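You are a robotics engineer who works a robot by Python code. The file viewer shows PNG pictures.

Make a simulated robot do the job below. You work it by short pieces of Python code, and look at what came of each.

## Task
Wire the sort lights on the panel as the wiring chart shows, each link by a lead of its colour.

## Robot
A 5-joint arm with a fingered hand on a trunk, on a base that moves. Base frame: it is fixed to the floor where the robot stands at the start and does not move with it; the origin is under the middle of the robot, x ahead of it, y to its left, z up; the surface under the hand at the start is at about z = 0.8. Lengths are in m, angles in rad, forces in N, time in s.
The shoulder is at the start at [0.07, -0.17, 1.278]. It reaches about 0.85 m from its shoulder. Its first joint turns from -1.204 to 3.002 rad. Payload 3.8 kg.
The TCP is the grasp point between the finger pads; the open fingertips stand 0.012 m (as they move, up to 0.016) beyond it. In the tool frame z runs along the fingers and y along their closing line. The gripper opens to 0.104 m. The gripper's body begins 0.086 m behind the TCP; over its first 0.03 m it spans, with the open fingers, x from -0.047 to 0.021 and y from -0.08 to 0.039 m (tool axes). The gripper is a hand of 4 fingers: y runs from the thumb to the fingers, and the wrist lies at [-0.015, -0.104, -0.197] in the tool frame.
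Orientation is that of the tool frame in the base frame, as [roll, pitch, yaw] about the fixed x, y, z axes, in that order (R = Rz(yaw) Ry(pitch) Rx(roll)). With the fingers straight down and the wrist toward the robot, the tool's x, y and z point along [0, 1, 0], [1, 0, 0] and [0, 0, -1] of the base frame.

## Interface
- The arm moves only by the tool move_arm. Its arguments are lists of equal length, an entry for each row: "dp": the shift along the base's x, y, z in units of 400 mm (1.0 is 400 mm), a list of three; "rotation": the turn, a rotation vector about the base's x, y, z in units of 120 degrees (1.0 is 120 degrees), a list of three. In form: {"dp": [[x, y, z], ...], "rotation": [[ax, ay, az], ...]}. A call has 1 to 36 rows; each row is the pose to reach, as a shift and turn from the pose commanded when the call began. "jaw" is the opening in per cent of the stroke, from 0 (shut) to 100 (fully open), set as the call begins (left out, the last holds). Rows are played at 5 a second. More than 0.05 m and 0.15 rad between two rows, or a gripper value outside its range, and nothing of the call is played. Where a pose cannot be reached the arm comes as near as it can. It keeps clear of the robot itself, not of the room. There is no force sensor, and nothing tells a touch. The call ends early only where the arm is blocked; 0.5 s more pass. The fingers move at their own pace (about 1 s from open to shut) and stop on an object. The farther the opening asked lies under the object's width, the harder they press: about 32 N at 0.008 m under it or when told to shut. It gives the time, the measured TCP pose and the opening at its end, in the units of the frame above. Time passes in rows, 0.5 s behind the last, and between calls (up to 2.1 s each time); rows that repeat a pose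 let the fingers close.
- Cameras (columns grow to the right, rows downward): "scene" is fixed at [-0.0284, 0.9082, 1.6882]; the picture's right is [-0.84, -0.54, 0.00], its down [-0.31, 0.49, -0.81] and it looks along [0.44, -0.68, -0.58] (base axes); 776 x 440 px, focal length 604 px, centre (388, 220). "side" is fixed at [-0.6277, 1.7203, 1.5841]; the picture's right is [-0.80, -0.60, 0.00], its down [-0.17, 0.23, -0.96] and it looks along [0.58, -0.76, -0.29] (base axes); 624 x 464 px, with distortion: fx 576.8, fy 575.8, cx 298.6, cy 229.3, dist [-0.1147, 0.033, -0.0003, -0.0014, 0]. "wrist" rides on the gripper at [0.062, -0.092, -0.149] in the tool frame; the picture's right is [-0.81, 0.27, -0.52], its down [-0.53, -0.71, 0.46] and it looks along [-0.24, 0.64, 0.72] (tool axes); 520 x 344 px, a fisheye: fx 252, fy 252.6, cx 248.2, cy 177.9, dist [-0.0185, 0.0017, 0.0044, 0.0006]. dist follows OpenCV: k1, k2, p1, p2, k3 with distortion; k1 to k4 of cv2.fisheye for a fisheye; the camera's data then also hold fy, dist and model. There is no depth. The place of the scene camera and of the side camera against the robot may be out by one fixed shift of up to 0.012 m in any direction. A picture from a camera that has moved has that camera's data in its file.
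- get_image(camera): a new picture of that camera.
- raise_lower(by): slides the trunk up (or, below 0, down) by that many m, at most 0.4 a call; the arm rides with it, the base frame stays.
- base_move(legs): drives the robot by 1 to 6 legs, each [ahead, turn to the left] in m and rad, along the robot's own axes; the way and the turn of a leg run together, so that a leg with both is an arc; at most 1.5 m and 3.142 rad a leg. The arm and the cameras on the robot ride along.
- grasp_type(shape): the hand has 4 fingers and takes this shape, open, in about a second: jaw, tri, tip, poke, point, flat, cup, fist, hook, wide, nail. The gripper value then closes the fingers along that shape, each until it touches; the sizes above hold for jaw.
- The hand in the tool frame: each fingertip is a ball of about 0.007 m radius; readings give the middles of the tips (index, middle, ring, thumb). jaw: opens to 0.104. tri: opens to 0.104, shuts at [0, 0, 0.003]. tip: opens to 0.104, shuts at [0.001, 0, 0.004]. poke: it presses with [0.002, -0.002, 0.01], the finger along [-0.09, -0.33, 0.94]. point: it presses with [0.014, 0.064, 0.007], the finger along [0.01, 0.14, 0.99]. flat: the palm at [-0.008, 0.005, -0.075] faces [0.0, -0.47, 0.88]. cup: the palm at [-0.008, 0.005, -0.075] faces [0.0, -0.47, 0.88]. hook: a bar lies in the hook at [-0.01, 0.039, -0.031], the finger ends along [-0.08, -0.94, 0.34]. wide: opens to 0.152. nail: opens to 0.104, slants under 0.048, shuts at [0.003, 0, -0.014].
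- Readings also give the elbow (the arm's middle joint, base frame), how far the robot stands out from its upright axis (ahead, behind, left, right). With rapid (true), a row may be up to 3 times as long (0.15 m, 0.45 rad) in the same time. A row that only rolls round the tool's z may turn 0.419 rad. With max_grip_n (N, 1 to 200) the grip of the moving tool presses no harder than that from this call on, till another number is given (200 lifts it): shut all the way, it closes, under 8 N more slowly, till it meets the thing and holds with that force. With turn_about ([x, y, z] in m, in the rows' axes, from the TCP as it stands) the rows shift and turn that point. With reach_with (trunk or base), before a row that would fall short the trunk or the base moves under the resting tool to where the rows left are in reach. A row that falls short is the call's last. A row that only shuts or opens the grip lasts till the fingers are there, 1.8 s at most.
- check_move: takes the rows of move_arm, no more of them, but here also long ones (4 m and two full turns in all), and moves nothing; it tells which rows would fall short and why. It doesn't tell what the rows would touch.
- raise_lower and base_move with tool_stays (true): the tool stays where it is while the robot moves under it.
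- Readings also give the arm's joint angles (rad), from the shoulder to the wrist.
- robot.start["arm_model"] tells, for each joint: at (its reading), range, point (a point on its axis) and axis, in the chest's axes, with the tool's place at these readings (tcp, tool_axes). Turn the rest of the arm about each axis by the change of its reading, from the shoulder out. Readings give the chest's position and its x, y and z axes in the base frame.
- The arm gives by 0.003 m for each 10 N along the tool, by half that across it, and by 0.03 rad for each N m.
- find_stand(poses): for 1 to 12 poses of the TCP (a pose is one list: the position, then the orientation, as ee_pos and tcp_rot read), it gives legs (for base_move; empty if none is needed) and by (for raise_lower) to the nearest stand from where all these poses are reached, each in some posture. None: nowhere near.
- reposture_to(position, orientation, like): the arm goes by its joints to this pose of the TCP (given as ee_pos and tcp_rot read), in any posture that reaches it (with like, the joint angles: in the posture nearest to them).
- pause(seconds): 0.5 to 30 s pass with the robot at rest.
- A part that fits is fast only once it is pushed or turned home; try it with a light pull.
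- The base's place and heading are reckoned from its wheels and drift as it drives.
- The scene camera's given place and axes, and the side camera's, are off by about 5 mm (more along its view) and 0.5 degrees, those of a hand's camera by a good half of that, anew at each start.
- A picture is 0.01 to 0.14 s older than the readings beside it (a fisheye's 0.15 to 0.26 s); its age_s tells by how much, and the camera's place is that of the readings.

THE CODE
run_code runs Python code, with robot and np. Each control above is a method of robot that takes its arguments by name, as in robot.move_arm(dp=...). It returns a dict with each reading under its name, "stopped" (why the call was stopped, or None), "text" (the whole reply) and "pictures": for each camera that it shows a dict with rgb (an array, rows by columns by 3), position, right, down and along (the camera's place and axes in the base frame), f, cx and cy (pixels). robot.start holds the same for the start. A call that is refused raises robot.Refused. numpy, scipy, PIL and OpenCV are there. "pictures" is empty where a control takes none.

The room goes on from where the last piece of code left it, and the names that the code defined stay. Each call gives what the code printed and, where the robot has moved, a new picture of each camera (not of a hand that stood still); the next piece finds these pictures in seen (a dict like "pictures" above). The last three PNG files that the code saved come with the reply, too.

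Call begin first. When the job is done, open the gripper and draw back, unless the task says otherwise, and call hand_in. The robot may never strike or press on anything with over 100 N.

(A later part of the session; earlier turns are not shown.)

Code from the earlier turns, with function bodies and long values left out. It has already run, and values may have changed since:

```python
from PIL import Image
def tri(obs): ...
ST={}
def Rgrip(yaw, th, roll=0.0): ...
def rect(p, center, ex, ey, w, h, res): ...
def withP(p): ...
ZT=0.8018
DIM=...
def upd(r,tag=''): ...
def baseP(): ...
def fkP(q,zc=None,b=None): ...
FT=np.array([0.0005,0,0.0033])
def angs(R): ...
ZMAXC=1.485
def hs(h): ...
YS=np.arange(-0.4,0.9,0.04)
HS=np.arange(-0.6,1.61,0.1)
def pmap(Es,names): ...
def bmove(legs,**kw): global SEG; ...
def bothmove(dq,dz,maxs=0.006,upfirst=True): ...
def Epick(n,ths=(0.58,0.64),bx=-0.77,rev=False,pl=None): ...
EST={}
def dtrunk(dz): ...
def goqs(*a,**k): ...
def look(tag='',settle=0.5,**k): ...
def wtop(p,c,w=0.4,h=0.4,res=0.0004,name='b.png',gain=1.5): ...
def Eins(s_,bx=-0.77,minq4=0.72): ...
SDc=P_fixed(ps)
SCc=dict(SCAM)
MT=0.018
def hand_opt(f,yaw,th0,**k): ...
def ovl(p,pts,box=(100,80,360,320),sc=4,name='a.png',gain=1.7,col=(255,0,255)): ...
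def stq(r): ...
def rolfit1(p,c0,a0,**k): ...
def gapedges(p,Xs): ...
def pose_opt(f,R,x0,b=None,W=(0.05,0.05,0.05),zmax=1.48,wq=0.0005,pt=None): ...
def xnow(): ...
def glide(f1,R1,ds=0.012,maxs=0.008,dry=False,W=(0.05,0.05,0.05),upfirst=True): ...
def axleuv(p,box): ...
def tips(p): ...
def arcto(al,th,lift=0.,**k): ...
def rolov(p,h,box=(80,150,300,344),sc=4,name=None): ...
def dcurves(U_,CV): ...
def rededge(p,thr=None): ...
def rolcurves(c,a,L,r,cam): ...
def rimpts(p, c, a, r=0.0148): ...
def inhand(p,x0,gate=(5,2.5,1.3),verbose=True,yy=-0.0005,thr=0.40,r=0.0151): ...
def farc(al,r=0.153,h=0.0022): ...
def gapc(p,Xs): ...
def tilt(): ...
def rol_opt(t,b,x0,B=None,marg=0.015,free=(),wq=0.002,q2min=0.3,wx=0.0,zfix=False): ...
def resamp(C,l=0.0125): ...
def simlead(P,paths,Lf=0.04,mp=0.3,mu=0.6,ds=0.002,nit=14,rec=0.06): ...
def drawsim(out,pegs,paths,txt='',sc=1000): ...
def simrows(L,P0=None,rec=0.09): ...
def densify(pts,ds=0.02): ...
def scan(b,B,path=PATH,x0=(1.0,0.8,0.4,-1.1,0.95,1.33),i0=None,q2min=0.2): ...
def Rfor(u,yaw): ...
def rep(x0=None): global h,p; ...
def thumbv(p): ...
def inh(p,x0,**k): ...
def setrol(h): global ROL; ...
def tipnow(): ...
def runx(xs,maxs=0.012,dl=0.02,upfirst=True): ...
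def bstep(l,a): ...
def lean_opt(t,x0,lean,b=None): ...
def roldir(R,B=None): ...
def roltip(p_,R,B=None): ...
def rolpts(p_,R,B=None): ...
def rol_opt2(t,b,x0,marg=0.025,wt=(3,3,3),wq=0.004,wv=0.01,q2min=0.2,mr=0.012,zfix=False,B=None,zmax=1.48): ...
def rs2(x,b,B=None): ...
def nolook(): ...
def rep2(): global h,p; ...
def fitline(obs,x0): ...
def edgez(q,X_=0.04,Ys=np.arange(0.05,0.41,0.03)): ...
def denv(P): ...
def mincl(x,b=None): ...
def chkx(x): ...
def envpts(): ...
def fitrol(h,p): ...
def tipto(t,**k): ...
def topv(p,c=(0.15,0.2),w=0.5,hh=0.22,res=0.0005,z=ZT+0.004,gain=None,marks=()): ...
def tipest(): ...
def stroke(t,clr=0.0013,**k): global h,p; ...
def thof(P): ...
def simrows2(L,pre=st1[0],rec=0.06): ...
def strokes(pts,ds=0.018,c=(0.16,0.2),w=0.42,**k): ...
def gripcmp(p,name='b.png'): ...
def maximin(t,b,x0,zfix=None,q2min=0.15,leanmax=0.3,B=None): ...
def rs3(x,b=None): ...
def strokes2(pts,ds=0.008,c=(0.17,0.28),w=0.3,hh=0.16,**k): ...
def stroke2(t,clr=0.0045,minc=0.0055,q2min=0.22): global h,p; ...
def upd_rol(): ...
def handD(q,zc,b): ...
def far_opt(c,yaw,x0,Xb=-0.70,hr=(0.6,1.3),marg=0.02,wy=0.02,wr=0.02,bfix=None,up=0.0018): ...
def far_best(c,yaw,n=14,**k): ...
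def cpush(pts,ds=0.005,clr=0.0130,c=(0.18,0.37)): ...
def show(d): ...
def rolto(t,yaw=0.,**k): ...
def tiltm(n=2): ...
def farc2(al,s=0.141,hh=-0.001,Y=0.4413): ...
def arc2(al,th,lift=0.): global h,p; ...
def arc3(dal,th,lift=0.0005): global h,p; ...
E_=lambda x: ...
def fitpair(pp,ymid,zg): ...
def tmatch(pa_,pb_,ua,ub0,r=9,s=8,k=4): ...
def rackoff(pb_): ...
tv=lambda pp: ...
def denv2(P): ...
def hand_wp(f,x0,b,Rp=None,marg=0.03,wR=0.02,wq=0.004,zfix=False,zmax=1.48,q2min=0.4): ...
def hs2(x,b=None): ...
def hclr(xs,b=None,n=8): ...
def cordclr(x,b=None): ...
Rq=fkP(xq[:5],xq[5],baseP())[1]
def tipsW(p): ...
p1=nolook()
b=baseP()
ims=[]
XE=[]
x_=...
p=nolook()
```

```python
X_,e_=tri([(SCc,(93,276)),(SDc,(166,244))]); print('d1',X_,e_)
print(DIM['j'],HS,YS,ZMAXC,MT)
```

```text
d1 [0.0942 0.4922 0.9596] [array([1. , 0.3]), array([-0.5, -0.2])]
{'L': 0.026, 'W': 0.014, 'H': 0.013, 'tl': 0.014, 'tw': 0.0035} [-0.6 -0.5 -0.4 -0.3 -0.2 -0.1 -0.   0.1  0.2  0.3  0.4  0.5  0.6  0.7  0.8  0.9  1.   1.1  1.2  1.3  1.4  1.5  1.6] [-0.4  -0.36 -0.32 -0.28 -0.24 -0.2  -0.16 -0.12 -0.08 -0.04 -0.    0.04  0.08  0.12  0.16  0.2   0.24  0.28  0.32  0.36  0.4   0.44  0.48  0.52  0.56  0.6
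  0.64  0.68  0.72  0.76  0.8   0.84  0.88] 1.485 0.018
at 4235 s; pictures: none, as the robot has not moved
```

```python
E1,E2,E3=Eins('EA'),Eins('LA_E'),Eins('LA_H')
print('Y from',YS[0],'step 0.04; index of 0.0 is',list(YS.round(2)).index(0.0))
pmap([E1,E2,E3,Epick('g1')],['EA','LA_E','LA_H','g1'])
pmap([Epick('d2',pl=[-0.28,0.28,y_]) for y_ in (0.0,0.6,1.2,1.8)],['0.0','0.6','1.2','1.8'])
pmap([Epick('d2',pl=[-0.28,0.05,y_]) for y_ in (-2.0,-1.5,-1.0,-0.5)],['-2','-1.5','-1','-0.5'])
```

```text
.......
  0.7 .......................40000025.. | .....................620013456... | .......................40002455.. | ........................663314...
  0.8 .....................620000135... | ....................4000356...... | .....................6200245..... | ....................5542121214...
  0.9 ....................500000246.... | ...................30025......... | ....................500146....... | ..................53200221111....
  1.0 ...................30000035...... | .................52024........... | ...................30036......... | ................530000001101.....
  1.1 .................620000236....... | ................4004............. | .................52025........... | ...............4000000000001.....
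  1.2 ................40001245......... | ..............62026.............. | ................4014............. | .............52000000000002......
  1.3 ..............6200125............ | .............5004................ | ..............62036.............. | ............42000000000001.......
  1.4 .............510145.............. | ............3026................. | .............5114................ | ...........30000000000002........
  1.5 ............50246................ | ...........304................... | ............5026................. | .........620000000000023.........
  1.6 ............15................... | ..........43..................... | ............15................... | ........500000000001134..........
      0.0                               | 0.6                               | 1.2                               | 1.8                              
 -0.6 ...............................64 | ..........................2356... | ................................. | .................................
 -0.5 ...............................53 | .........................1245.... | ................................. | .................................
 -0.4 ..............................642 | ........................01245.... | ................................. | .................................
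 -0.3 .............................6420 | .......................211245.... | ................................. | .................................
 -0.2 .............................5200 | ......................43102356... | ................................. | .................................
 -0.1 ............................52000 | .....................653001346... | ...................5............. | .................................
 -0.0 ...........................500000 | ......................5300123556. | ..................356............ | .................................
  0.1 ..........................6000000 | ......................52000110013 | .................1246....54566... | .................................
  0.2 .........................60000000 | ......................40001100000 | ................1023565221101025. | .................................
  0.3 ........................600000000 | ......................00133320000 | ................11123200000000003 | .......................565.......
  0.4 ........................000000000 | .....................402555432100 | ...............320010000000000006 | ............6.......6330002315...
  0.5 .......................2012211211 | ....................6335...654222 | ..............542000111000000014. | ...........56.....522000000000...
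  0.6 ......................50221121322 | ....................536......6545 | ..............65301333333210115.. | .........4356....300000000000....
  0.7 ......................14201114432 | ....................45........... | ..............642255555555345.... | ........113466..0000000000005....
  0.8 .....................341001223334 | ...................55............ | ..............6335........5...... | ......1002345551000000000004.....
  0.9 ....................6.10012333333 | ...................6............. | ..............545................ | ....32111223440000000000034......
  1.0 .....................100123334443 | ..................5.............. | .............645................. | ..543210012220000122321245.......
  1.1 ....................0000223344444 | ................55............... | ............634.................. | 6543210001110112344554456........
  1.2 ...................0000123344444. | ...............651............... | ...........5236.................. | 543210000001234556...65..........
  1.3 ..................0000012334444.. | ...............52................ | ..........2004................... | 432100000013456..................
  1.4 ................20000001233444... | .............5611................ | ........600036................... | 2100000001456....................
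  1.5 ..............2000000001223344... | ...........64.104................ | ......6100026.................... | 10000000146......................
  1.6 ............20001111001122334.... | .........536.3015................ | ....52000025..................... | 0000000146.......................
      -2                                | -1.5                              | -1                                | -0.5                             
 -0.2 ................................. | ................................. | ................................. | ............................6545.
 -0.1 ................................. | ................................. | ................................. | ..........................642112.
 -0.0 ................................. | ................................. | ................................. | ........................63000000.
  0.1 ................................. | ................................. | .........................643346.. | .......................4000000023
  0.2 ................................. | .........................55...... | .......................63000000.. | ......................2000000035.
  0.3 ................................. | ..................665....1126.... | ......................410000012.. | .....................2000000035..
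  0.4 ................................. | ..............6654433....6220.... | .......................2000135... | ....................2000000014...
  0.5 ................................. | ..............43220001........... | .........................225..... | ...................30000000146...
  0.6 ................................. | ..............11112245........... | ................................. | ..................665...6134.....
  0.7 ................................. | .............1123446............. | ..............65321.............. | .....................5665566.....
  0.8 ................................. | .............3456................ | ............643111345............ | ...................543344556.....
  0.9 ................................. | ...........6.6................... | ........65542111356.............. | .................3112233346......
  1.0 ................................. | ................................. | ........33200235................. | ...............000234444456......
  1.1 ................................. | ................................. | .......2111245................... | ...........530002345555556.......
  1.2 ................................. | ................................. | .......21246..................... | ........65310124566..6666........
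  1.3 ................................. | ................................. | ......3546....................... | .....65431113456.......6.........
  1.4 ................................. | ................................. | ......6.......................... | ...5432002356....................
  1.5 ................................. | ................................. | ................................. | ...3100245.......................
  1.6 ................................. | ................................. | ................................. | ...11246.........................
at 4235 s; pictures: none, as the robot has not moved
```

```python
for bb in ([-0.826,0.404,1.009],[-0.826,0.404,0.7],[-0.826,0.404,0.4]):
    bb=np.array(bb); print(bb)
    for yw in (1.6,2.1):
        g_=hand_opt([-0.255,0.17,ZT+0.009],yw,-0.5,b=bb,wth=0.01,zmax=1.40); print('  lay',yw,hs(g_))
    x_=np.r_[g_['q'],g_['zc']]
    for f_ in [(-0.27,0.12,0.90),(-0.30,0.02,1.0),(-0.32,0.05,1.12),(-0.335,0.22,1.24),(-0.33,0.25,1.30),(-0.25,0.40,1.36)]:
        x_=hand_wp(np.array(f_),x_,bb,Rgrip(1.8,-0.7),marg=0.04,wR=0.006); print('     ',hs2(x_,bb))
```

```text
[-0.826  0.404  1.009]
  lay 1.6 q [-0.94  1.06  1.64 -1.02  1.6 ] zc 1.349 err [0. 0. 0.] dyaw -0.00 th -0.50 roll 0.00
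  lay 2.1 q [-0.81  0.92  0.89  0.46  1.38] zc 1.400 err [ 0.3 -0.1 -0.3] dyaw 0.00 th 0.15 roll 0.01
      q [-1.04  1.05  1.21 -0.03  1.41] zc 1.480 f [-0.27  0.12  0.9 ] hand [-0.1  -0.25 -0.96] y [ 0.87  0.45 -0.21] | thumbtip-table 100 ring2-plugs 117 ring2-lamps 207
      q [-1.1   1.05  1.6  -1.34  1.35] zc 1.480 f [-0.3   0.02  1.  ] hand [-0.07 -0.88 -0.48] y [ 0.99 -0.02 -0.1 ] | thumbtip-table 100 pip-plugs 158 ring2-lamps 247
      q [-1.1   1.13  1.84 -1.96  0.94] zc 1.480 f [-0.32  0.05  1.12] hand [-0.06 -1.    0.05] y [ 0.97 -0.07 -0.21] | thumbtip-table 100 pip-plugs 193 ring2-lamps 265
      q [-1.1   1.35  2.44 -1.96 -0.39] zc 1.480 f [-0.314  0.245  1.175] hand [ 0.82 -0.57  0.11] y [ 0.17  0.04 -0.99] | thumbtip-table 100 ftip-plugs 246 ftip-lamps 306
      q [-1.06  1.4   2.46 -1.96 -0.57] zc 1.480 f [-0.296  0.275  1.189] hand [ 0.89 -0.43  0.13] y [ 0.12 -0.04 -0.99] | thumbtip-table 100 ftip-plugs 239 ftip-lamps 291
      q [-0.3   1.4   2.46 -1.96 -0.51] zc 1.480 f [-0.205  0.42   1.339] hand [ 0.82 -0.55  0.14] y [ 0.5   0.56 -0.66] | thumbtip-table 100 dip-lamps 280 dip-gusL 283
[-0.826  0.404  0.7  ]
  lay 1.6 q [-0.5   0.93  1.78 -1.21  1.  ] zc 1.307 err [ 0. -0.  0.] dyaw -0.00 th -0.50 roll 0.00
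  lay 2.1 q [-0.52  0.81  1.42 -0.42  0.63] zc 1.400 err [ 0.  0. -0.] dyaw 0.00 th -0.38 roll 0.00
      q [-0.55  0.85  1.47 -0.69  0.7 ] zc 1.480 f [-0.27  0.12  0.9 ] hand [ 0.06 -0.49 -0.87] y [ 0.93  0.34 -0.12] | thumbtip-table 100 ring2-plugs 128 ring2-lamps 218
      q [-0.84  1.14  1.71 -1.2   0.94] zc 1.480 f [-0.3   0.02  1.  ] hand [-0.04 -0.8  -0.6 ] y [ 0.97  0.11 -0.22] | thumbtip-table 100 ring2-plugs 155 ring2-lamps 245
      q [-0.95  1.35  2.07 -1.82  1.12] zc 1.480 f [-0.32  0.05  1.12] hand [-0.02 -0.93 -0.36] y [ 1.    0.   -0.05] | thumbtip-table 100 pip-plugs 202 pip-lamps 270
      q [-0.45  1.14  2.46 -1.96 -0.36] zc 1.480 f [-0.299  0.209  1.214] hand [ 0.48 -0.86 -0.14] y [ 0.56  0.43 -0.71] | thumbtip-table 100 dip-plugs 250 ring2-lamps 292
      q [-0.28  1.16  2.46 -1.96 -0.38] zc 1.480 f [-0.261  0.236  1.263] hand [ 0.52 -0.84 -0.14] y [ 0.64  0.49 -0.59] | thumbtip-table 100 dip-plugs 260 ftip-lamps 276
      q [ 0.42  0.67  2.46 -1.96 -0.38] zc 1.480 f [-0.225  0.405  1.353] hand [ 0.63 -0.49 -0.61] y [0.67 0.74 0.1 ] | thumbtip-table 100 thumbtip-gusL 303 ftip-lamps 313
[-0.826  0.404  0.4  ]
  lay 1.6 q [-0.    0.69  2.02 -1.59  0.36] zc 1.182 err [-0. -0.  0.] dyaw 0.00 th -0.50 roll 0.00
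  lay 2.1 q [-0.14  0.49  1.39 -0.57 -0.06] zc 1.400 err [-0.  0. -0.] dyaw -0.00 th -0.52 roll -0.00
      q [-0.17  0.57  1.43 -0.71  0.06] zc 1.480 f [-0.27  0.12  0.9 ] hand [ 0.13 -0.49 -0.86] y [ 0.92  0.38 -0.08] | thumbtip-table 100 ring2-plugs 131 ring2-lamps 221
      q [-0.39  0.9   1.73 -1.06  0.31] zc 1.480 f [-0.3   0.02  1.  ] hand [ 0.03 -0.7  -0.71] y [ 0.95  0.24 -0.2 ] | thumbtip-table 100 ring2-plugs 158 ring2-lamps 247
      q [-0.46  1.12  2.14 -1.53  0.5 ] zc 1.480 f [-0.32  0.05  1.12] hand [ 0.03 -0.79 -0.62] y [ 0.98  0.15 -0.14] | thumbtip-table 100 pip-plugs 210 pip-lamps 274
      q [ 0.1   0.62  2.46 -1.96 -0.37] zc 1.480 f [-0.312  0.216  1.225] hand [ 0.26 -0.7  -0.67] y [ 0.84  0.51 -0.21] | thumbtip-table 100 ftip-plugs 271 dip-lamps 305
      q [ 0.27  0.57  2.46 -1.96 -0.39] zc 1.480 f [-0.279  0.247  1.275] hand [ 0.36 -0.62 -0.7 ] y [ 0.84  0.54 -0.04] | thumbtip-table 100 ftip-plugs 291 ring2-gusL 299
      q [ 0.62  0.16  2.4  -1.96 -0.35] zc 1.480 f [-0.25  0.4   1.36] hand [ 0.5  -0.18 -0.85] y [0.75 0.57 0.33] | thumbtip-table 100 thumbtip-gusL 316 ftip-lamps 338
at 4235 s; pictures: none, as the robot has not moved
```

```python
b=baseP(); x_=xnow(); XE=[]
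for f_ in [(0.04,0.63,1.40),(-0.04,0.72,1.39)]:
    x_=hand_wp(np.array(f_),x_,b,Rgrip(2.0,-0.75),marg=0.04,wR=0.004,zfix=True); XE.append(x_); print(hs2(x_))
b1=np.r_[b[:2]-0.38*np.array([np.cos(b[2]),np.sin(b[2])]),b[2]]; print(b1,hs2(x_,b1))
for hd in (0.6,0.45,0.3):
    bb=np.r_[b1[:2],hd]; print(hd,hs2(x_,bb)); y_=x_.copy()
    for f_ in [(-0.32,0.26,1.32),(-0.335,0.25,1.25),(-0.335,0.16,1.16),(-0.32,0.06,1.05),(-0.28,0.08,0.93),(-0.26,0.15,0.85),(-0.255,0.17,0.812)]:
        y_=hand_wp(np.array(f_),y_,bb,Rgrip(1.8,-0.55),marg=0.02,wR=0.01); print('     ',hs2(y_,bb)[:100],np.round(angs(fkP(y_[:5],y_[5],bb)[1]),2))
```

```text
q [ 0.82  0.93  1.61 -1.92 -0.18] zc 1.478 f [0.04 0.63 1.4 ] hand [ 0.26 -0.59 -0.77] y [0.92 0.4  0.01] | thumbtip-table 100 ring2-wall 175 ftip-sill 248
q [ 0.69  0.79  2.01 -1.96 -0.15] zc 1.478 f [-0.04  0.72  1.39] hand [ 0.5  -0.43 -0.76] y [0.77 0.62 0.15] | thumbtip-table 100 ring2-wall 269 elbow-lamps 285
[-0.9264  0.2431  1.0097] q [ 0.69  0.79  2.01 -1.96 -0.15] zc 1.478 f [-0.242  0.398  1.39 ] hand [ 0.5  -0.43 -0.76] y [0.77 0.62 0.15] | thumbtip-table 100 thumbtip-gusL 338 ftip-lamps 353
0.6 q [ 0.69  0.79  2.01 -1.96 -0.15] zc 1.478 f [-0.237  0.113  1.39 ] hand [ 0.29 -0.59 -0.76] y [0.95 0.27 0.15] | thumbtip-table 100 ftip-lamps 347 ftip-board 363
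      q [ 0.52  0.45  2.31 -1.96 -0.02] zc 1.480 f [-0.32  0.26  1.32] hand [ 0.39 -0.26 -0.88] y [0.86 0. [ 2.06 -0.42 -0.25]
      q [ 0.4   0.44  2.25 -1.96  0.05] zc 1.480 f [-0.335  0.25   1.25 ] hand [ 0.23 -0.3  -0.93] y [0.91 [ 1.99 -0.37 -0.09]
      q [ 0.24  0.64  2.2  -1.96  0.15] zc 1.431 f [-0.335  0.16   1.16 ] hand [ 0.11 -0.49 -0.86] y [ 0.9 [ 1.83 -0.53  0.02]
      q [-0.    0.85  2.06 -1.77  0.33] zc 1.372 f [-0.32  0.06  1.05] hand [ 0.05 -0.65 -0.76] y [ 0.99   [ 1.7  -0.71  0.05]
      q [ 0.05  0.8   1.94 -1.59  0.33] zc 1.268 f [-0.28  0.08  0.93] hand [ 0.13 -0.57 -0.81] y [0.98 0. [ 1.76 -0.62 -0.02]
      q [ 0.22  0.64  1.88 -1.57  0.21] zc 1.182 f [-0.26  0.15  0.85] hand [ 0.15 -0.45 -0.88] y [0.97 0. [ 1.83 -0.5  -0.04]
      q [ 0.29  0.59  1.83 -1.59  0.15] zc 1.145 f [-0.255  0.17   0.812] hand [ 0.13 -0.44 -0.89] y [0.96 [ 1.84 -0.47 -0.01]
0.45 q [ 0.69  0.79  2.01 -1.96 -0.15] zc 1.478 f [-0.264  0.011  1.39 ] hand [ 0.2  -0.63 -0.76] y [0.98 0.12 0.15] | thumbtip-table 100 thumbtip-gusR 355 ftip-lamps 364
      q [ 0.64  0.21  2.19 -1.96 -0.16] zc 1.480 f [-0.32  0.26  1.32] hand [ 0.31 -0.16 -0.94] y [0.86 0. [ 2.06 -0.3  -0.21]
      q [ 0.53  0.21  2.13 -1.96 -0.12] zc 1.480 f [-0.335  0.25   1.25 ] hand [ 0.15 -0.21 -0.97] y [0.9  [ 2.02 -0.26 -0.04]
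      q [ 0.42  0.42  2.16 -1.96 -0.07] zc 1.409 f [-0.335  0.16   1.16 ] hand [ 0.12 -0.39 -0.91] y [ 0.9 [ 1.9  -0.42  0.01]
      q [ 0.35  0.66  2.12 -1.93 -0.01] zc 1.289 f [-0.32  0.06  1.05] hand [ 0.08 -0.58 -0.81] y [ 0.98   [ 1.75 -0.62  0.03]
      q [ 0.43  0.6   1.99 -1.81 -0.04] zc 1.169 f [-0.28  0.08  0.93] hand [ 0.13 -0.52 -0.84] y [0.98 0. [ 1.79 -0.57 -0.02]
      q [ 0.46  0.43  1.83 -1.67 -0.06] zc 1.146 f [-0.26  0.15  0.85] hand [ 0.11 -0.39 -0.91] y [ 0.95   [ 1.87 -0.42  0.01]
      q [ 0.43  0.37  1.71 -1.54 -0.07] zc 1.158 f [-0.255  0.17   0.812] hand [ 0.08 -0.36 -0.93] y [ 0.9 [ 1.9  -0.37  0.04]
0.3 q [ 0.69  0.79  2.01 -1.96 -0.15] zc 1.478 f [-0.306 -0.085  1.39 ] hand [ 0.1  -0.65 -0.76] y [ 0.99 -0.03  0.15] | thumbtip-table 100 ftip-gusR 340 ftip-lamps 393
      q [ 0.73 -0.    2.04 -1.96 -0.25] zc 1.480 f [-0.32  0.26  1.32] hand [ 0.22 -0.09 -0.97] y [0.87 0. [ 2.07 -0.18 -0.15]
      q [ 0.64  0.01  2.02 -1.96 -0.25] zc 1.466 f [-0.335  0.25   1.25 ] hand [ 0.11 -0.13 -0.99] y [0.88 [ 2.07 -0.17 -0.03]
      q [ 0.55  0.2   2.1  -1.96 -0.24] zc 1.387 f [-0.335  0.16   1.16 ] hand [ 0.13 -0.29 -0.95] y [0.92 [ 1.96 -0.33 -0.01]
      q [ 0.54  0.43  2.08 -1.94 -0.23] zc 1.259 f [-0.32  0.06  1.05] hand [ 0.12 -0.48 -0.87] y [ 0.97   [ 1.83 -0.51  0.01]
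      q [ 0.62  0.38  1.94 -1.84 -0.25] zc 1.135 f [-0.28  0.08  0.93] hand [ 0.15 -0.43 -0.89] y [0.96 0. [ 1.86 -0.47 -0.03]
      q [ 0.57  0.22  1.72 -1.63 -0.24] zc 1.144 f [-0.26  0.15  0.85] hand [ 0.1  -0.31 -0.94] y [ 0.93   [ 1.94 -0.33  0.02]
      q [ 0.52  0.18  1.62 -1.49 -0.24] zc 1.157 f [-0.255  0.17   0.812] hand [ 0.09 -0.28 -0.96] y [ 0.9 [ 1.97 -0.3   0.02]
at 4235 s; pictures: none, as the robot has not moved
```

```python
goqs([x_[:5] for x_ in XE],dl=0.01,da=0.04,minc=None); upd(robot.pause(seconds=1.0),'pause')
bmove([[-0.38,0]]); EST.clear(); p=look(); print(tips(p),baseP())
Image.fromarray(np.clip(p['rgb']*1.3,0,255).astype(np.uint8)).resize((1040,688),Image.LANCZOS).save('a.png')
```

```text
loc n=10 med=0.09 max=0.49 dcam [-0.4 -4.8 -1.2] seg [-0.8411 -0.041  -0.0843]
w 0.0121 idx [0.0018 0.0114 0.0037] th [ 0.0021 -0.014   0.0027] f [-0.241   0.4023  1.3875] [-0.9238  0.2441  1.0169]
at 4247 s; pictures: scene, wrist, side, a.png
```

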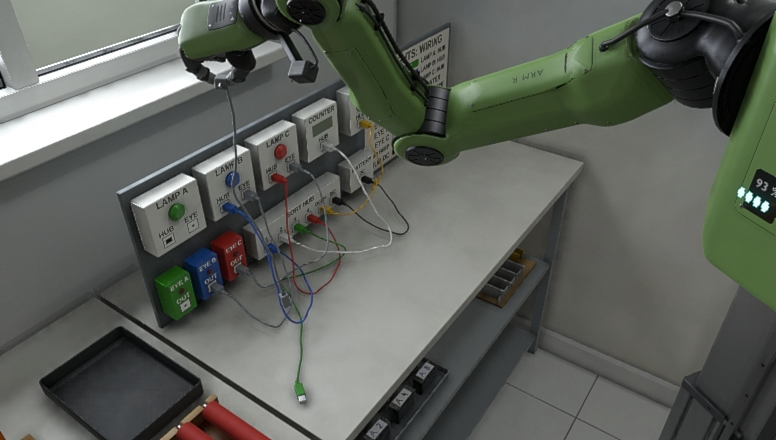

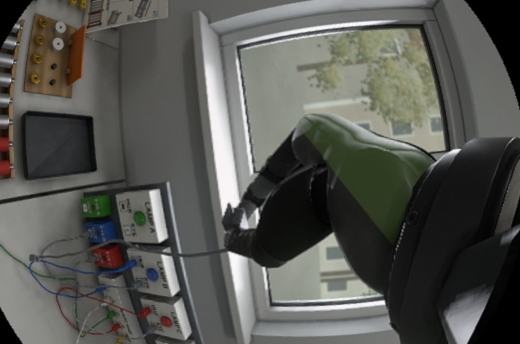

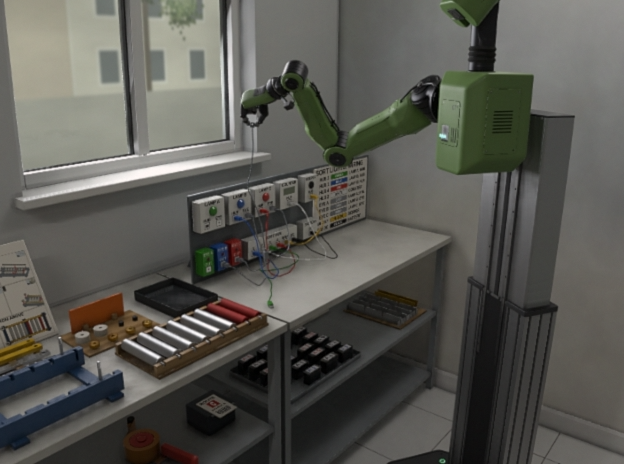

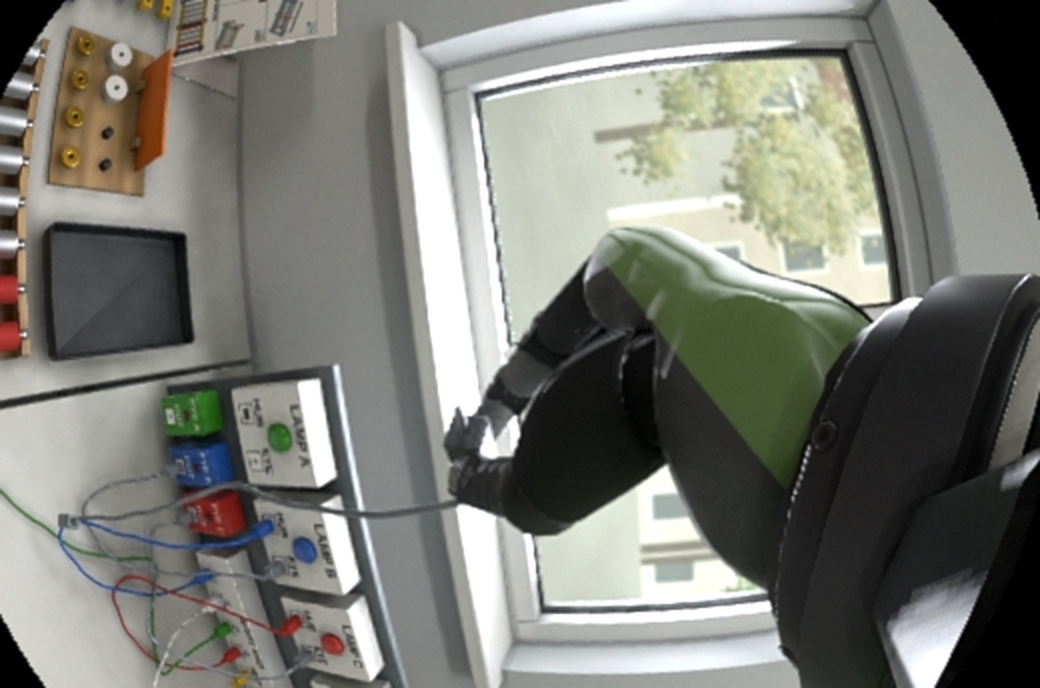

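```python
b=baseP(); x_=hand_wp(np.array([-0.30,0.43,1.36]),xnow(),b,None,zfix=True); print(hs2(x_),np.round(angs(fkP(x_[:5],x_[5],b)[1]),2))
for hd in (0.85,0.7,0.6): print(hs2(x_,np.r_[b[:2],hd]))
goqs([x_[:5]],dl=0.01,da=0.04,minc=None)
bmove([[0,-0.21]]); EST.clear(); b=baseP()
x_=hand_wp(np.array([-0.30,0.37,1.35]),xnow(),b,None,zfix=True); print(hs2(x_)); goqs([x_[:5]],dl=0.01,da=0.04,minc=None)
bmove([[0,0.6-baseP()[2]]]); EST.clear(); b=baseP()
x_=hand_wp(np.array([-0.335,0.27,1.31]),xnow(),b,Rgrip(1.8,-0.55),wR=0.004,zfix=True); print(hs2(x_)); goqs([x_[:5]],dl=0.01,da=0.04,minc=None)
upd(robot.pause(seconds=2),'pause'); p=look(); print(tips(p),baseP())
Image.fromarray(np.clip(p['rgb']*1.3,0,255).astype(np.uint8)).resize((1040,688),Image.LANCZOS).save('a.png')
```

```text
q [ 0.54  0.72  2.24 -1.96 -0.15] zc 1.477 f [-0.3   0.43  1.36] hand [ 0.6  -0.33 -0.73] y [0.63 0.75 0.19] | thumbtip-table 100 ftip-gusL 352 ftip-lamps 375 [ 2.44 -0.73 -0.19]
q [ 0.54  0.72  2.24 -1.96 -0.15] zc 1.477 f [-0.278  0.324  1.36 ] hand [ 0.54 -0.42 -0.73] y [0.75 0.64 0.19] | thumbtip-table 100 ftip-gusL 309 ftip-lamps 356
q [ 0.54  0.72  2.24 -1.96 -0.15] zc 1.477 f [-0.273  0.226  1.36 ] hand [ 0.47 -0.5  -0.73] y [0.84 0.52 0.19] | thumbtip-table 100 ftip-gusL 317 ftip-lamps 351
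q [ 0.54  0.72  2.24 -1.96 -0.15] zc 1.477 f [-0.278  0.161  1.36 ] hand [ 0.42 -0.54 -0.73] y [0.88 0.43 0.19] | thumbtip-table 100 ftip-gusL 339 ftip-lamps 354
q [ 0.58  0.52  2.26 -1.89 -0.13] zc 1.478 f [-0.3   0.37  1.35] hand [ 0.54 -0.23 -0.81] y [0.7  0.66 0.28] | thumbtip-table 100 ftip-gusL 335 ftip-lamps 368
q [ 0.49  0.42  2.37 -1.96 -0.06] zc 1.477 f [-0.335  0.27   1.31 ] hand [ 0.41 -0.24 -0.88] y [0.83 0.51 0.25] | thumbtip-table 100 ftip-plugs 357 ring2-gusL 358
loc n=18 med=0.07 max=0.56 dcam [ 0.6  0.5 -1.2] seg [-0.8423 -0.0388 -0.0896]
w 0.0117 idx [0.0015 0.0112 0.0044] th [ 0.0028 -0.0134  0.0018] f [-0.3347  0.2708  1.3112] [-0.9241  0.2436  0.6   ]
at 4263 s; pictures: scene, wrist, side, a.png
```

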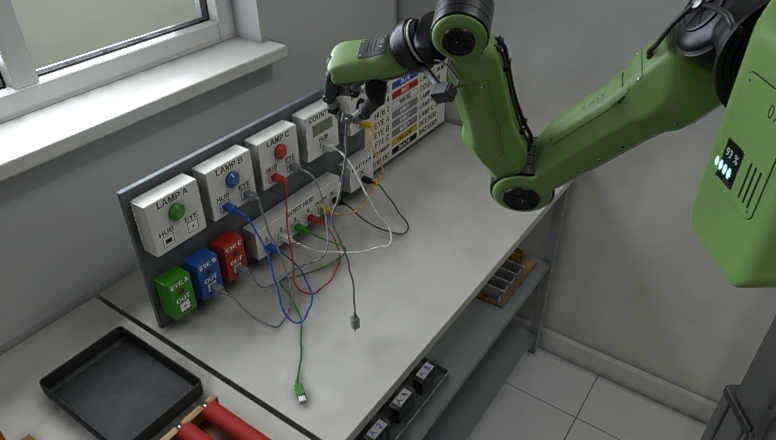

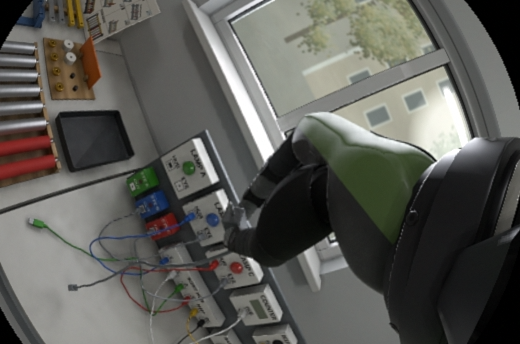

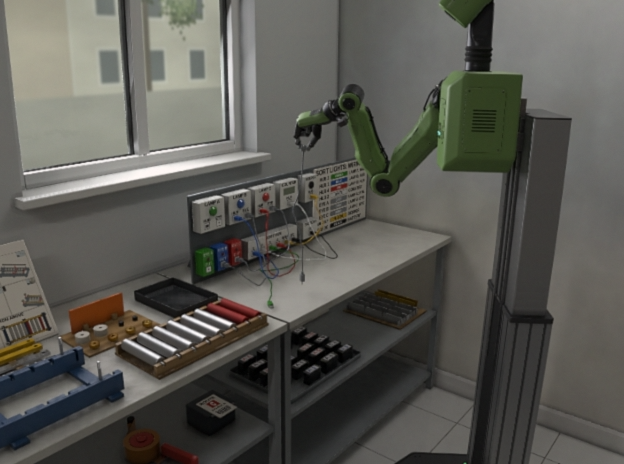

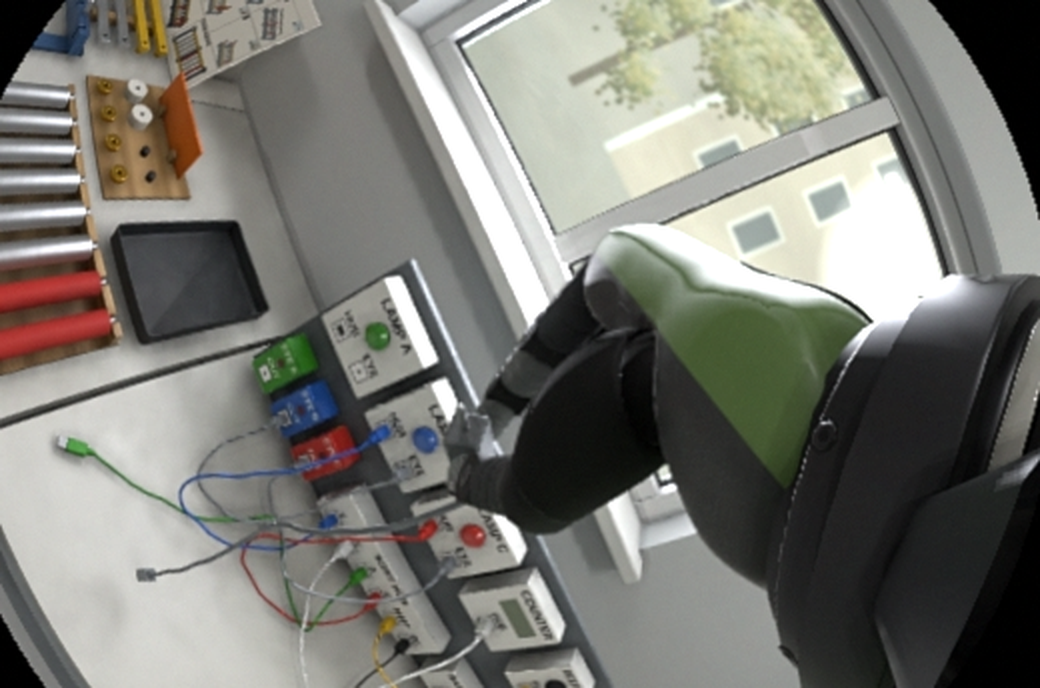

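```python
X_,e_=tri([(SCc,(355,322)),(SDc,(302,276)),(p['P'],(73,287.5))]); print('d1',X_,e_)
def hmove(f_,Rp=Rgrip(1.8,-0.55),wR=0.008,dl=0.012,dz=None):
    b=baseP(); x0=xnow(); x_=hand_wp(np.array(f_),x0,b,Rp,marg=0.02,wR=wR,zmax=1.477)
    n=max(1,int(np.ceil(abs(x_[5]-x0[5])/0.02)))
    if abs(x_[5]-x0[5])<0.004: x_=hand_wp(np.array(f_),x0,b,Rp,marg=0.02,wR=wR,zfix=True); goqs([x_[:5]],dl=dl,da=0.05,minc=None)
    else: bothmove(x_[:5]-x0[:5],x_[5]-x0[5],0.02)
    print(hs2(xnow())[:62],np.round(angs(EST['tR']),2),ST['r']['grip_width'])
def sview(box=(250,170,520,440),sc=2):
    im=robot.get_image(camera='scene')['pictures']['scene']['rgb']; x0,y0,x1,y1=box
    return np.array(Image.fromarray(im[y0:y1,x0:x1]).resize(((x1-x0)*sc,(y1-y0)*sc),Image.LANCZOS))
ims=[]
dz=X_[2]-0.027-ZT; print(dz); dtrunk(-dz); upd(robot.pause(seconds=1),'pause'); ims.append(sview()); f0=EST['tp']+EST['tR']@FT; print(f0)
hmove(f0+[0.0,-0.06,-0.03]); ims.append(sview())
hmove(f0+[0.0,-0.13,-0.09]); ims.append(sview())
Image.fromarray(np.hstack(ims)).save('a.png')
```

```text
d1 [-0.3016  0.2309  0.8588] [array([ 0.4, -1.7]), array([-0.6,  0.4]), array([-0.9,  0.2])]
0.030006407793955248
[-0.3348  0.2708  1.2814]
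q [ 0.35  0.55  2.31 -1.97  0.06] zc 1.473 f [-0.334  0.211  1 [ 1.97 -0.47 -0.11] 0.0103
q [ 0.18  0.69  2.22 -1.95  0.18] zc 1.464 f [-0.336  0.141  1 [ 1.82 -0.58  0.02] 0.0103
at 4274 s; pictures: scene, wrist, side, a.png
```

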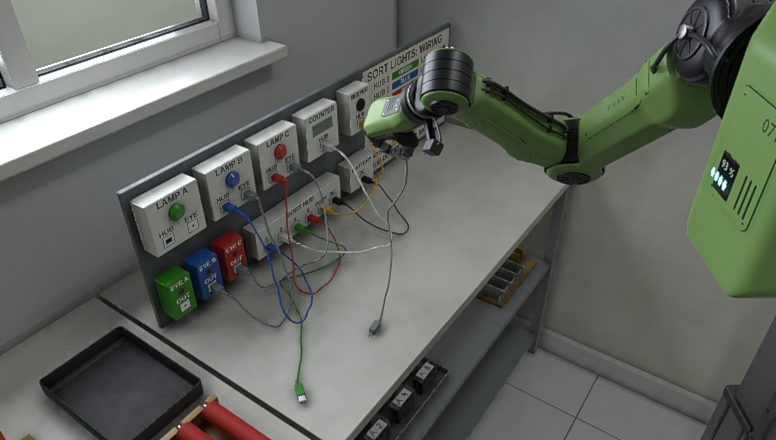

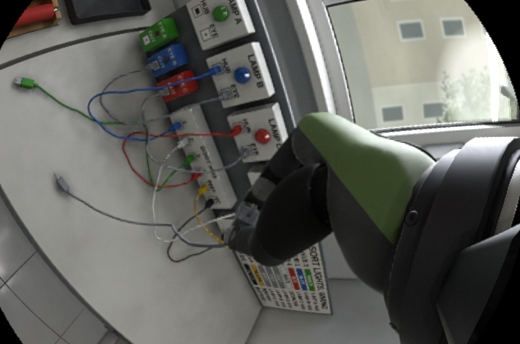

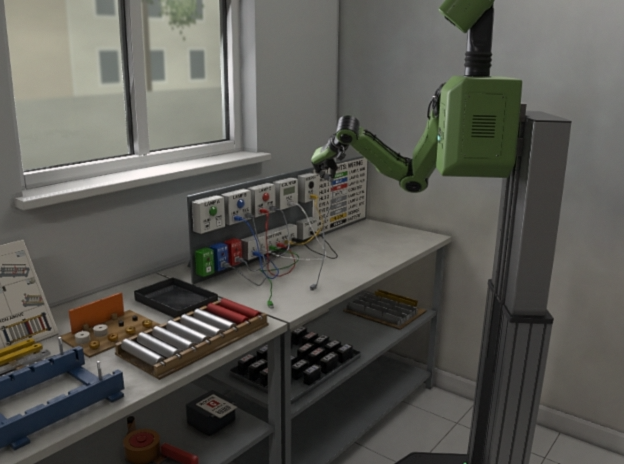

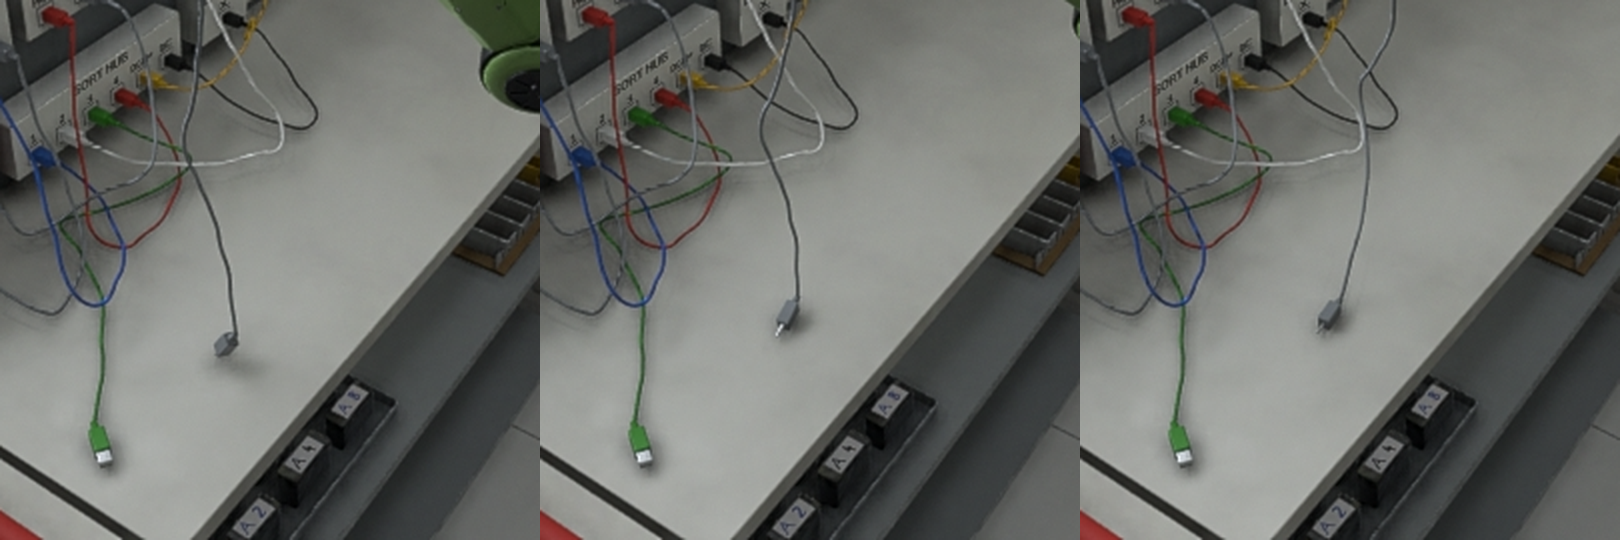

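```python
ims=[]
for f_ in [(-0.325,0.08,1.09),(-0.30,0.05,0.99),(-0.275,0.06,0.90)]:
    hmove(f_); ims.append(sview((280,130,550,400)))
Image.fromarray(np.hstack(ims)).save('a.png'); p=look()
```

```text
q [ 0.07  0.82  2.13 -1.87  0.28] zc 1.387 f [-0.324  0.081  1 [ 1.72 -0.69  0.04] 0.0101
q [-0.01  0.87  1.99 -1.69  0.36] zc 1.317 f [-0.299  0.052  0 [ 1.71 -0.71  0.02] 0.0104
q [ 0.01  0.84  1.9  -1.54  0.37] zc 1.248 f [-0.275  0.059  0 [ 1.74 -0.65 -0.03] 0.0105
loc n=7 med=0.05 max=0.12 dcam [ 0.6 -0.5 -0.6] seg [-0.8422 -0.0389 -0.0898]
at 4304 s; pictures: scene, wrist, side, a.png
```

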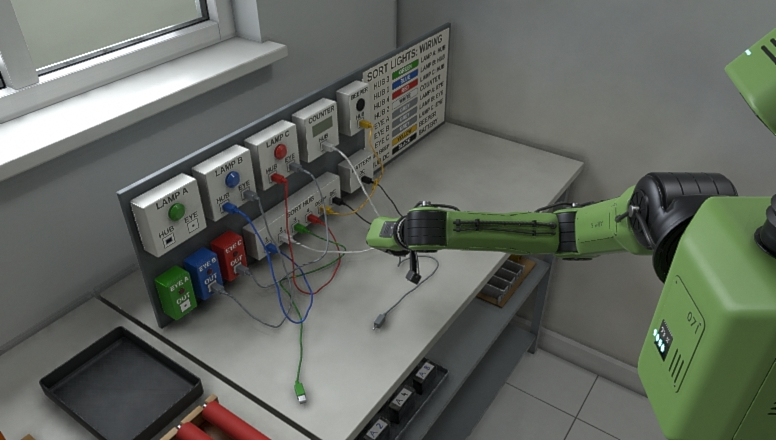

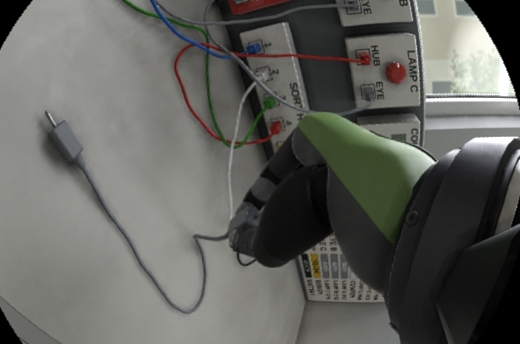

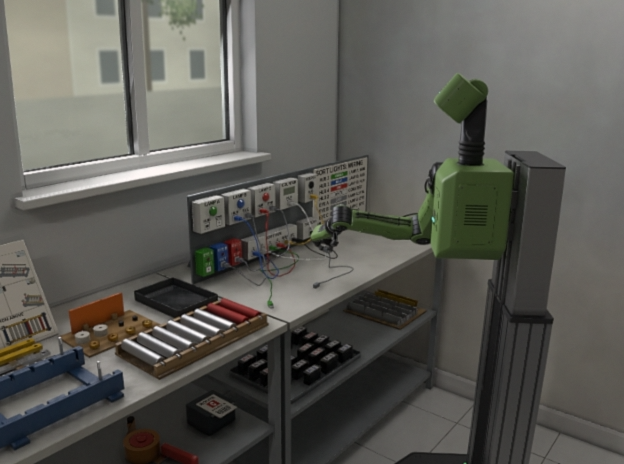

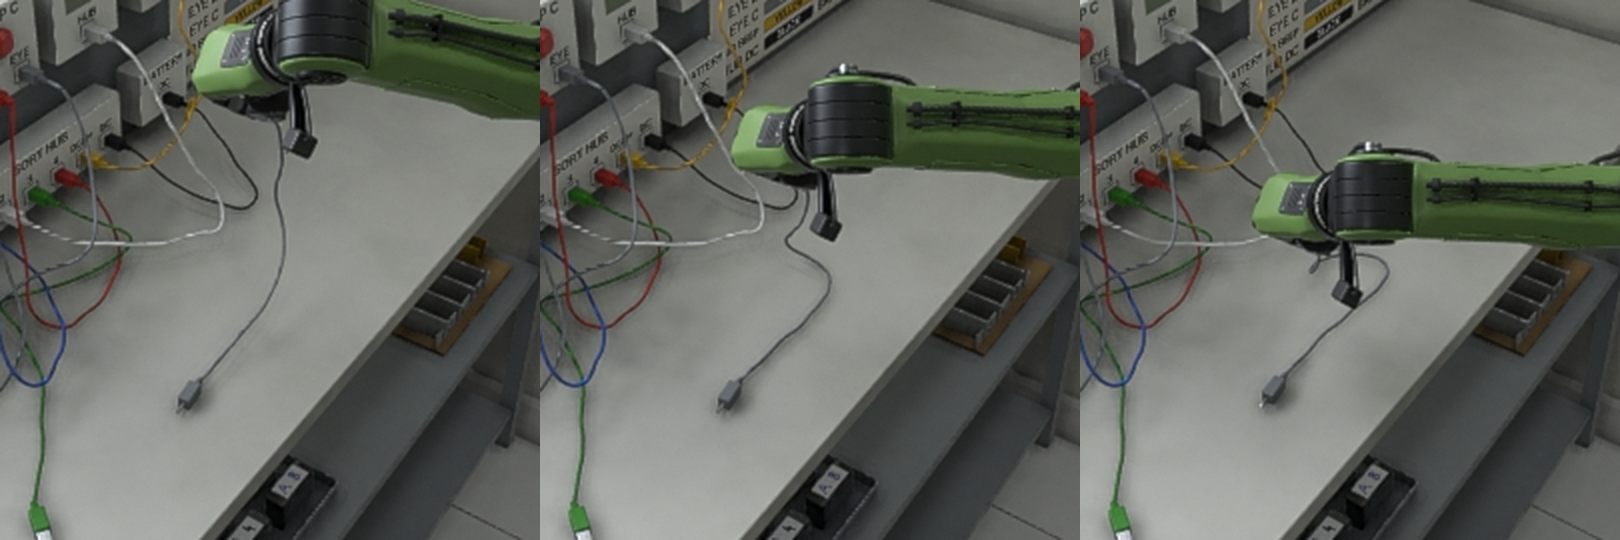

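```python
print(tips(p)); a1=ovl(p,[],box=(190,170,290,280),sc=7,name=None,gain=2.0); a2=ovl(p1,[],box=(190,170,290,280),sc=7,name=None,gain=2.5)
Image.fromarray(np.hstack([a2,a1])).save('a.png'); wtop if False else None
Image.fromarray(rect(withP(p),[-0.27,0.08,ZT+0.004],[0,-1,0],[-1,0,0],0.5,0.32,0.0005)).save('b.png')
```

```text
w 0.0102 idx [0.0013 0.0099 0.0037] th [-0.0011 -0.0116  0.0021] f [-0.2743  0.0595  0.9013]
at 4304 s; pictures: a.png, b.png
```

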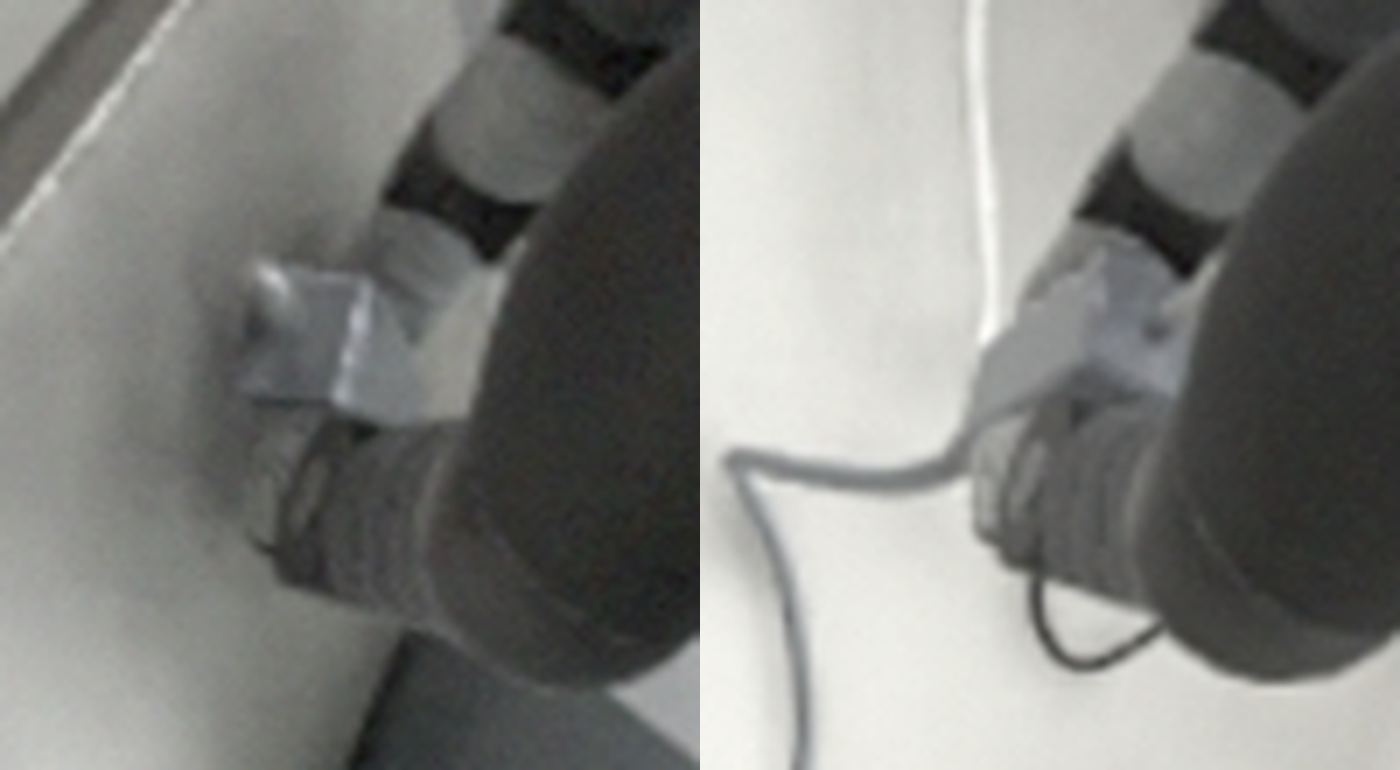

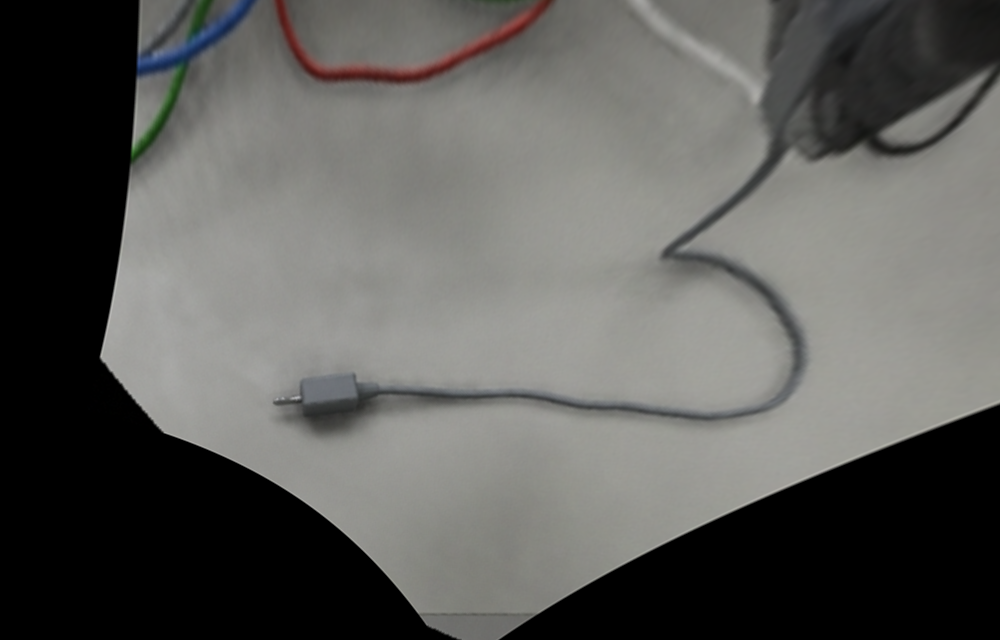

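```python
ims=[]
for f_ in [(-0.25,0.10,0.865),(-0.24,0.13,0.838),(-0.238,0.145,0.824)]:
    hmove(f_,Rp=Rgrip(1.62,-0.5),wR=0.02); p=look(verbose=False); print(tips(p)); ims.append(ovl(p,[],box=(150,150,300,344),sc=4,name=None,gain=1.7))
Image.fromarray(np.hstack(ims)).save('a.png'); Image.fromarray(sview((280,200,520,400),4)).save('b.png')
```

```text
q [ 0.2   0.71  1.76 -1.57  0.37] zc 1.221 f [-0.25   0.1    0 [ 1.63 -0.5  -0.01] 0.0105
w 0.0105 idx [0.0013 0.0099 0.0037] th [ 0.0016 -0.0125  0.0016] f [-0.2501  0.1003  0.8641]
q [ 0.34  0.66  1.76 -1.69  0.28] zc 1.155 f [-0.24   0.13   0 [ 1.64 -0.46  0.  ] 0.0106
w 0.0106 idx [0.0013 0.0099 0.0037] th [ 0.0016 -0.0125  0.0016] f [-0.2403  0.1303  0.8378]
q [ 0.4   0.64  1.77 -1.74  0.24] zc 1.121 f [-0.239  0.144  0 [ 1.65 -0.45  0.01] 0.0108
w 0.0106 idx [0.0008 0.0079 0.0031] th [ 0.0014 -0.012   0.0021] f [-0.2384  0.1441  0.8237]
at 4328 s; pictures: scene, wrist, side, a.png, b.png
```

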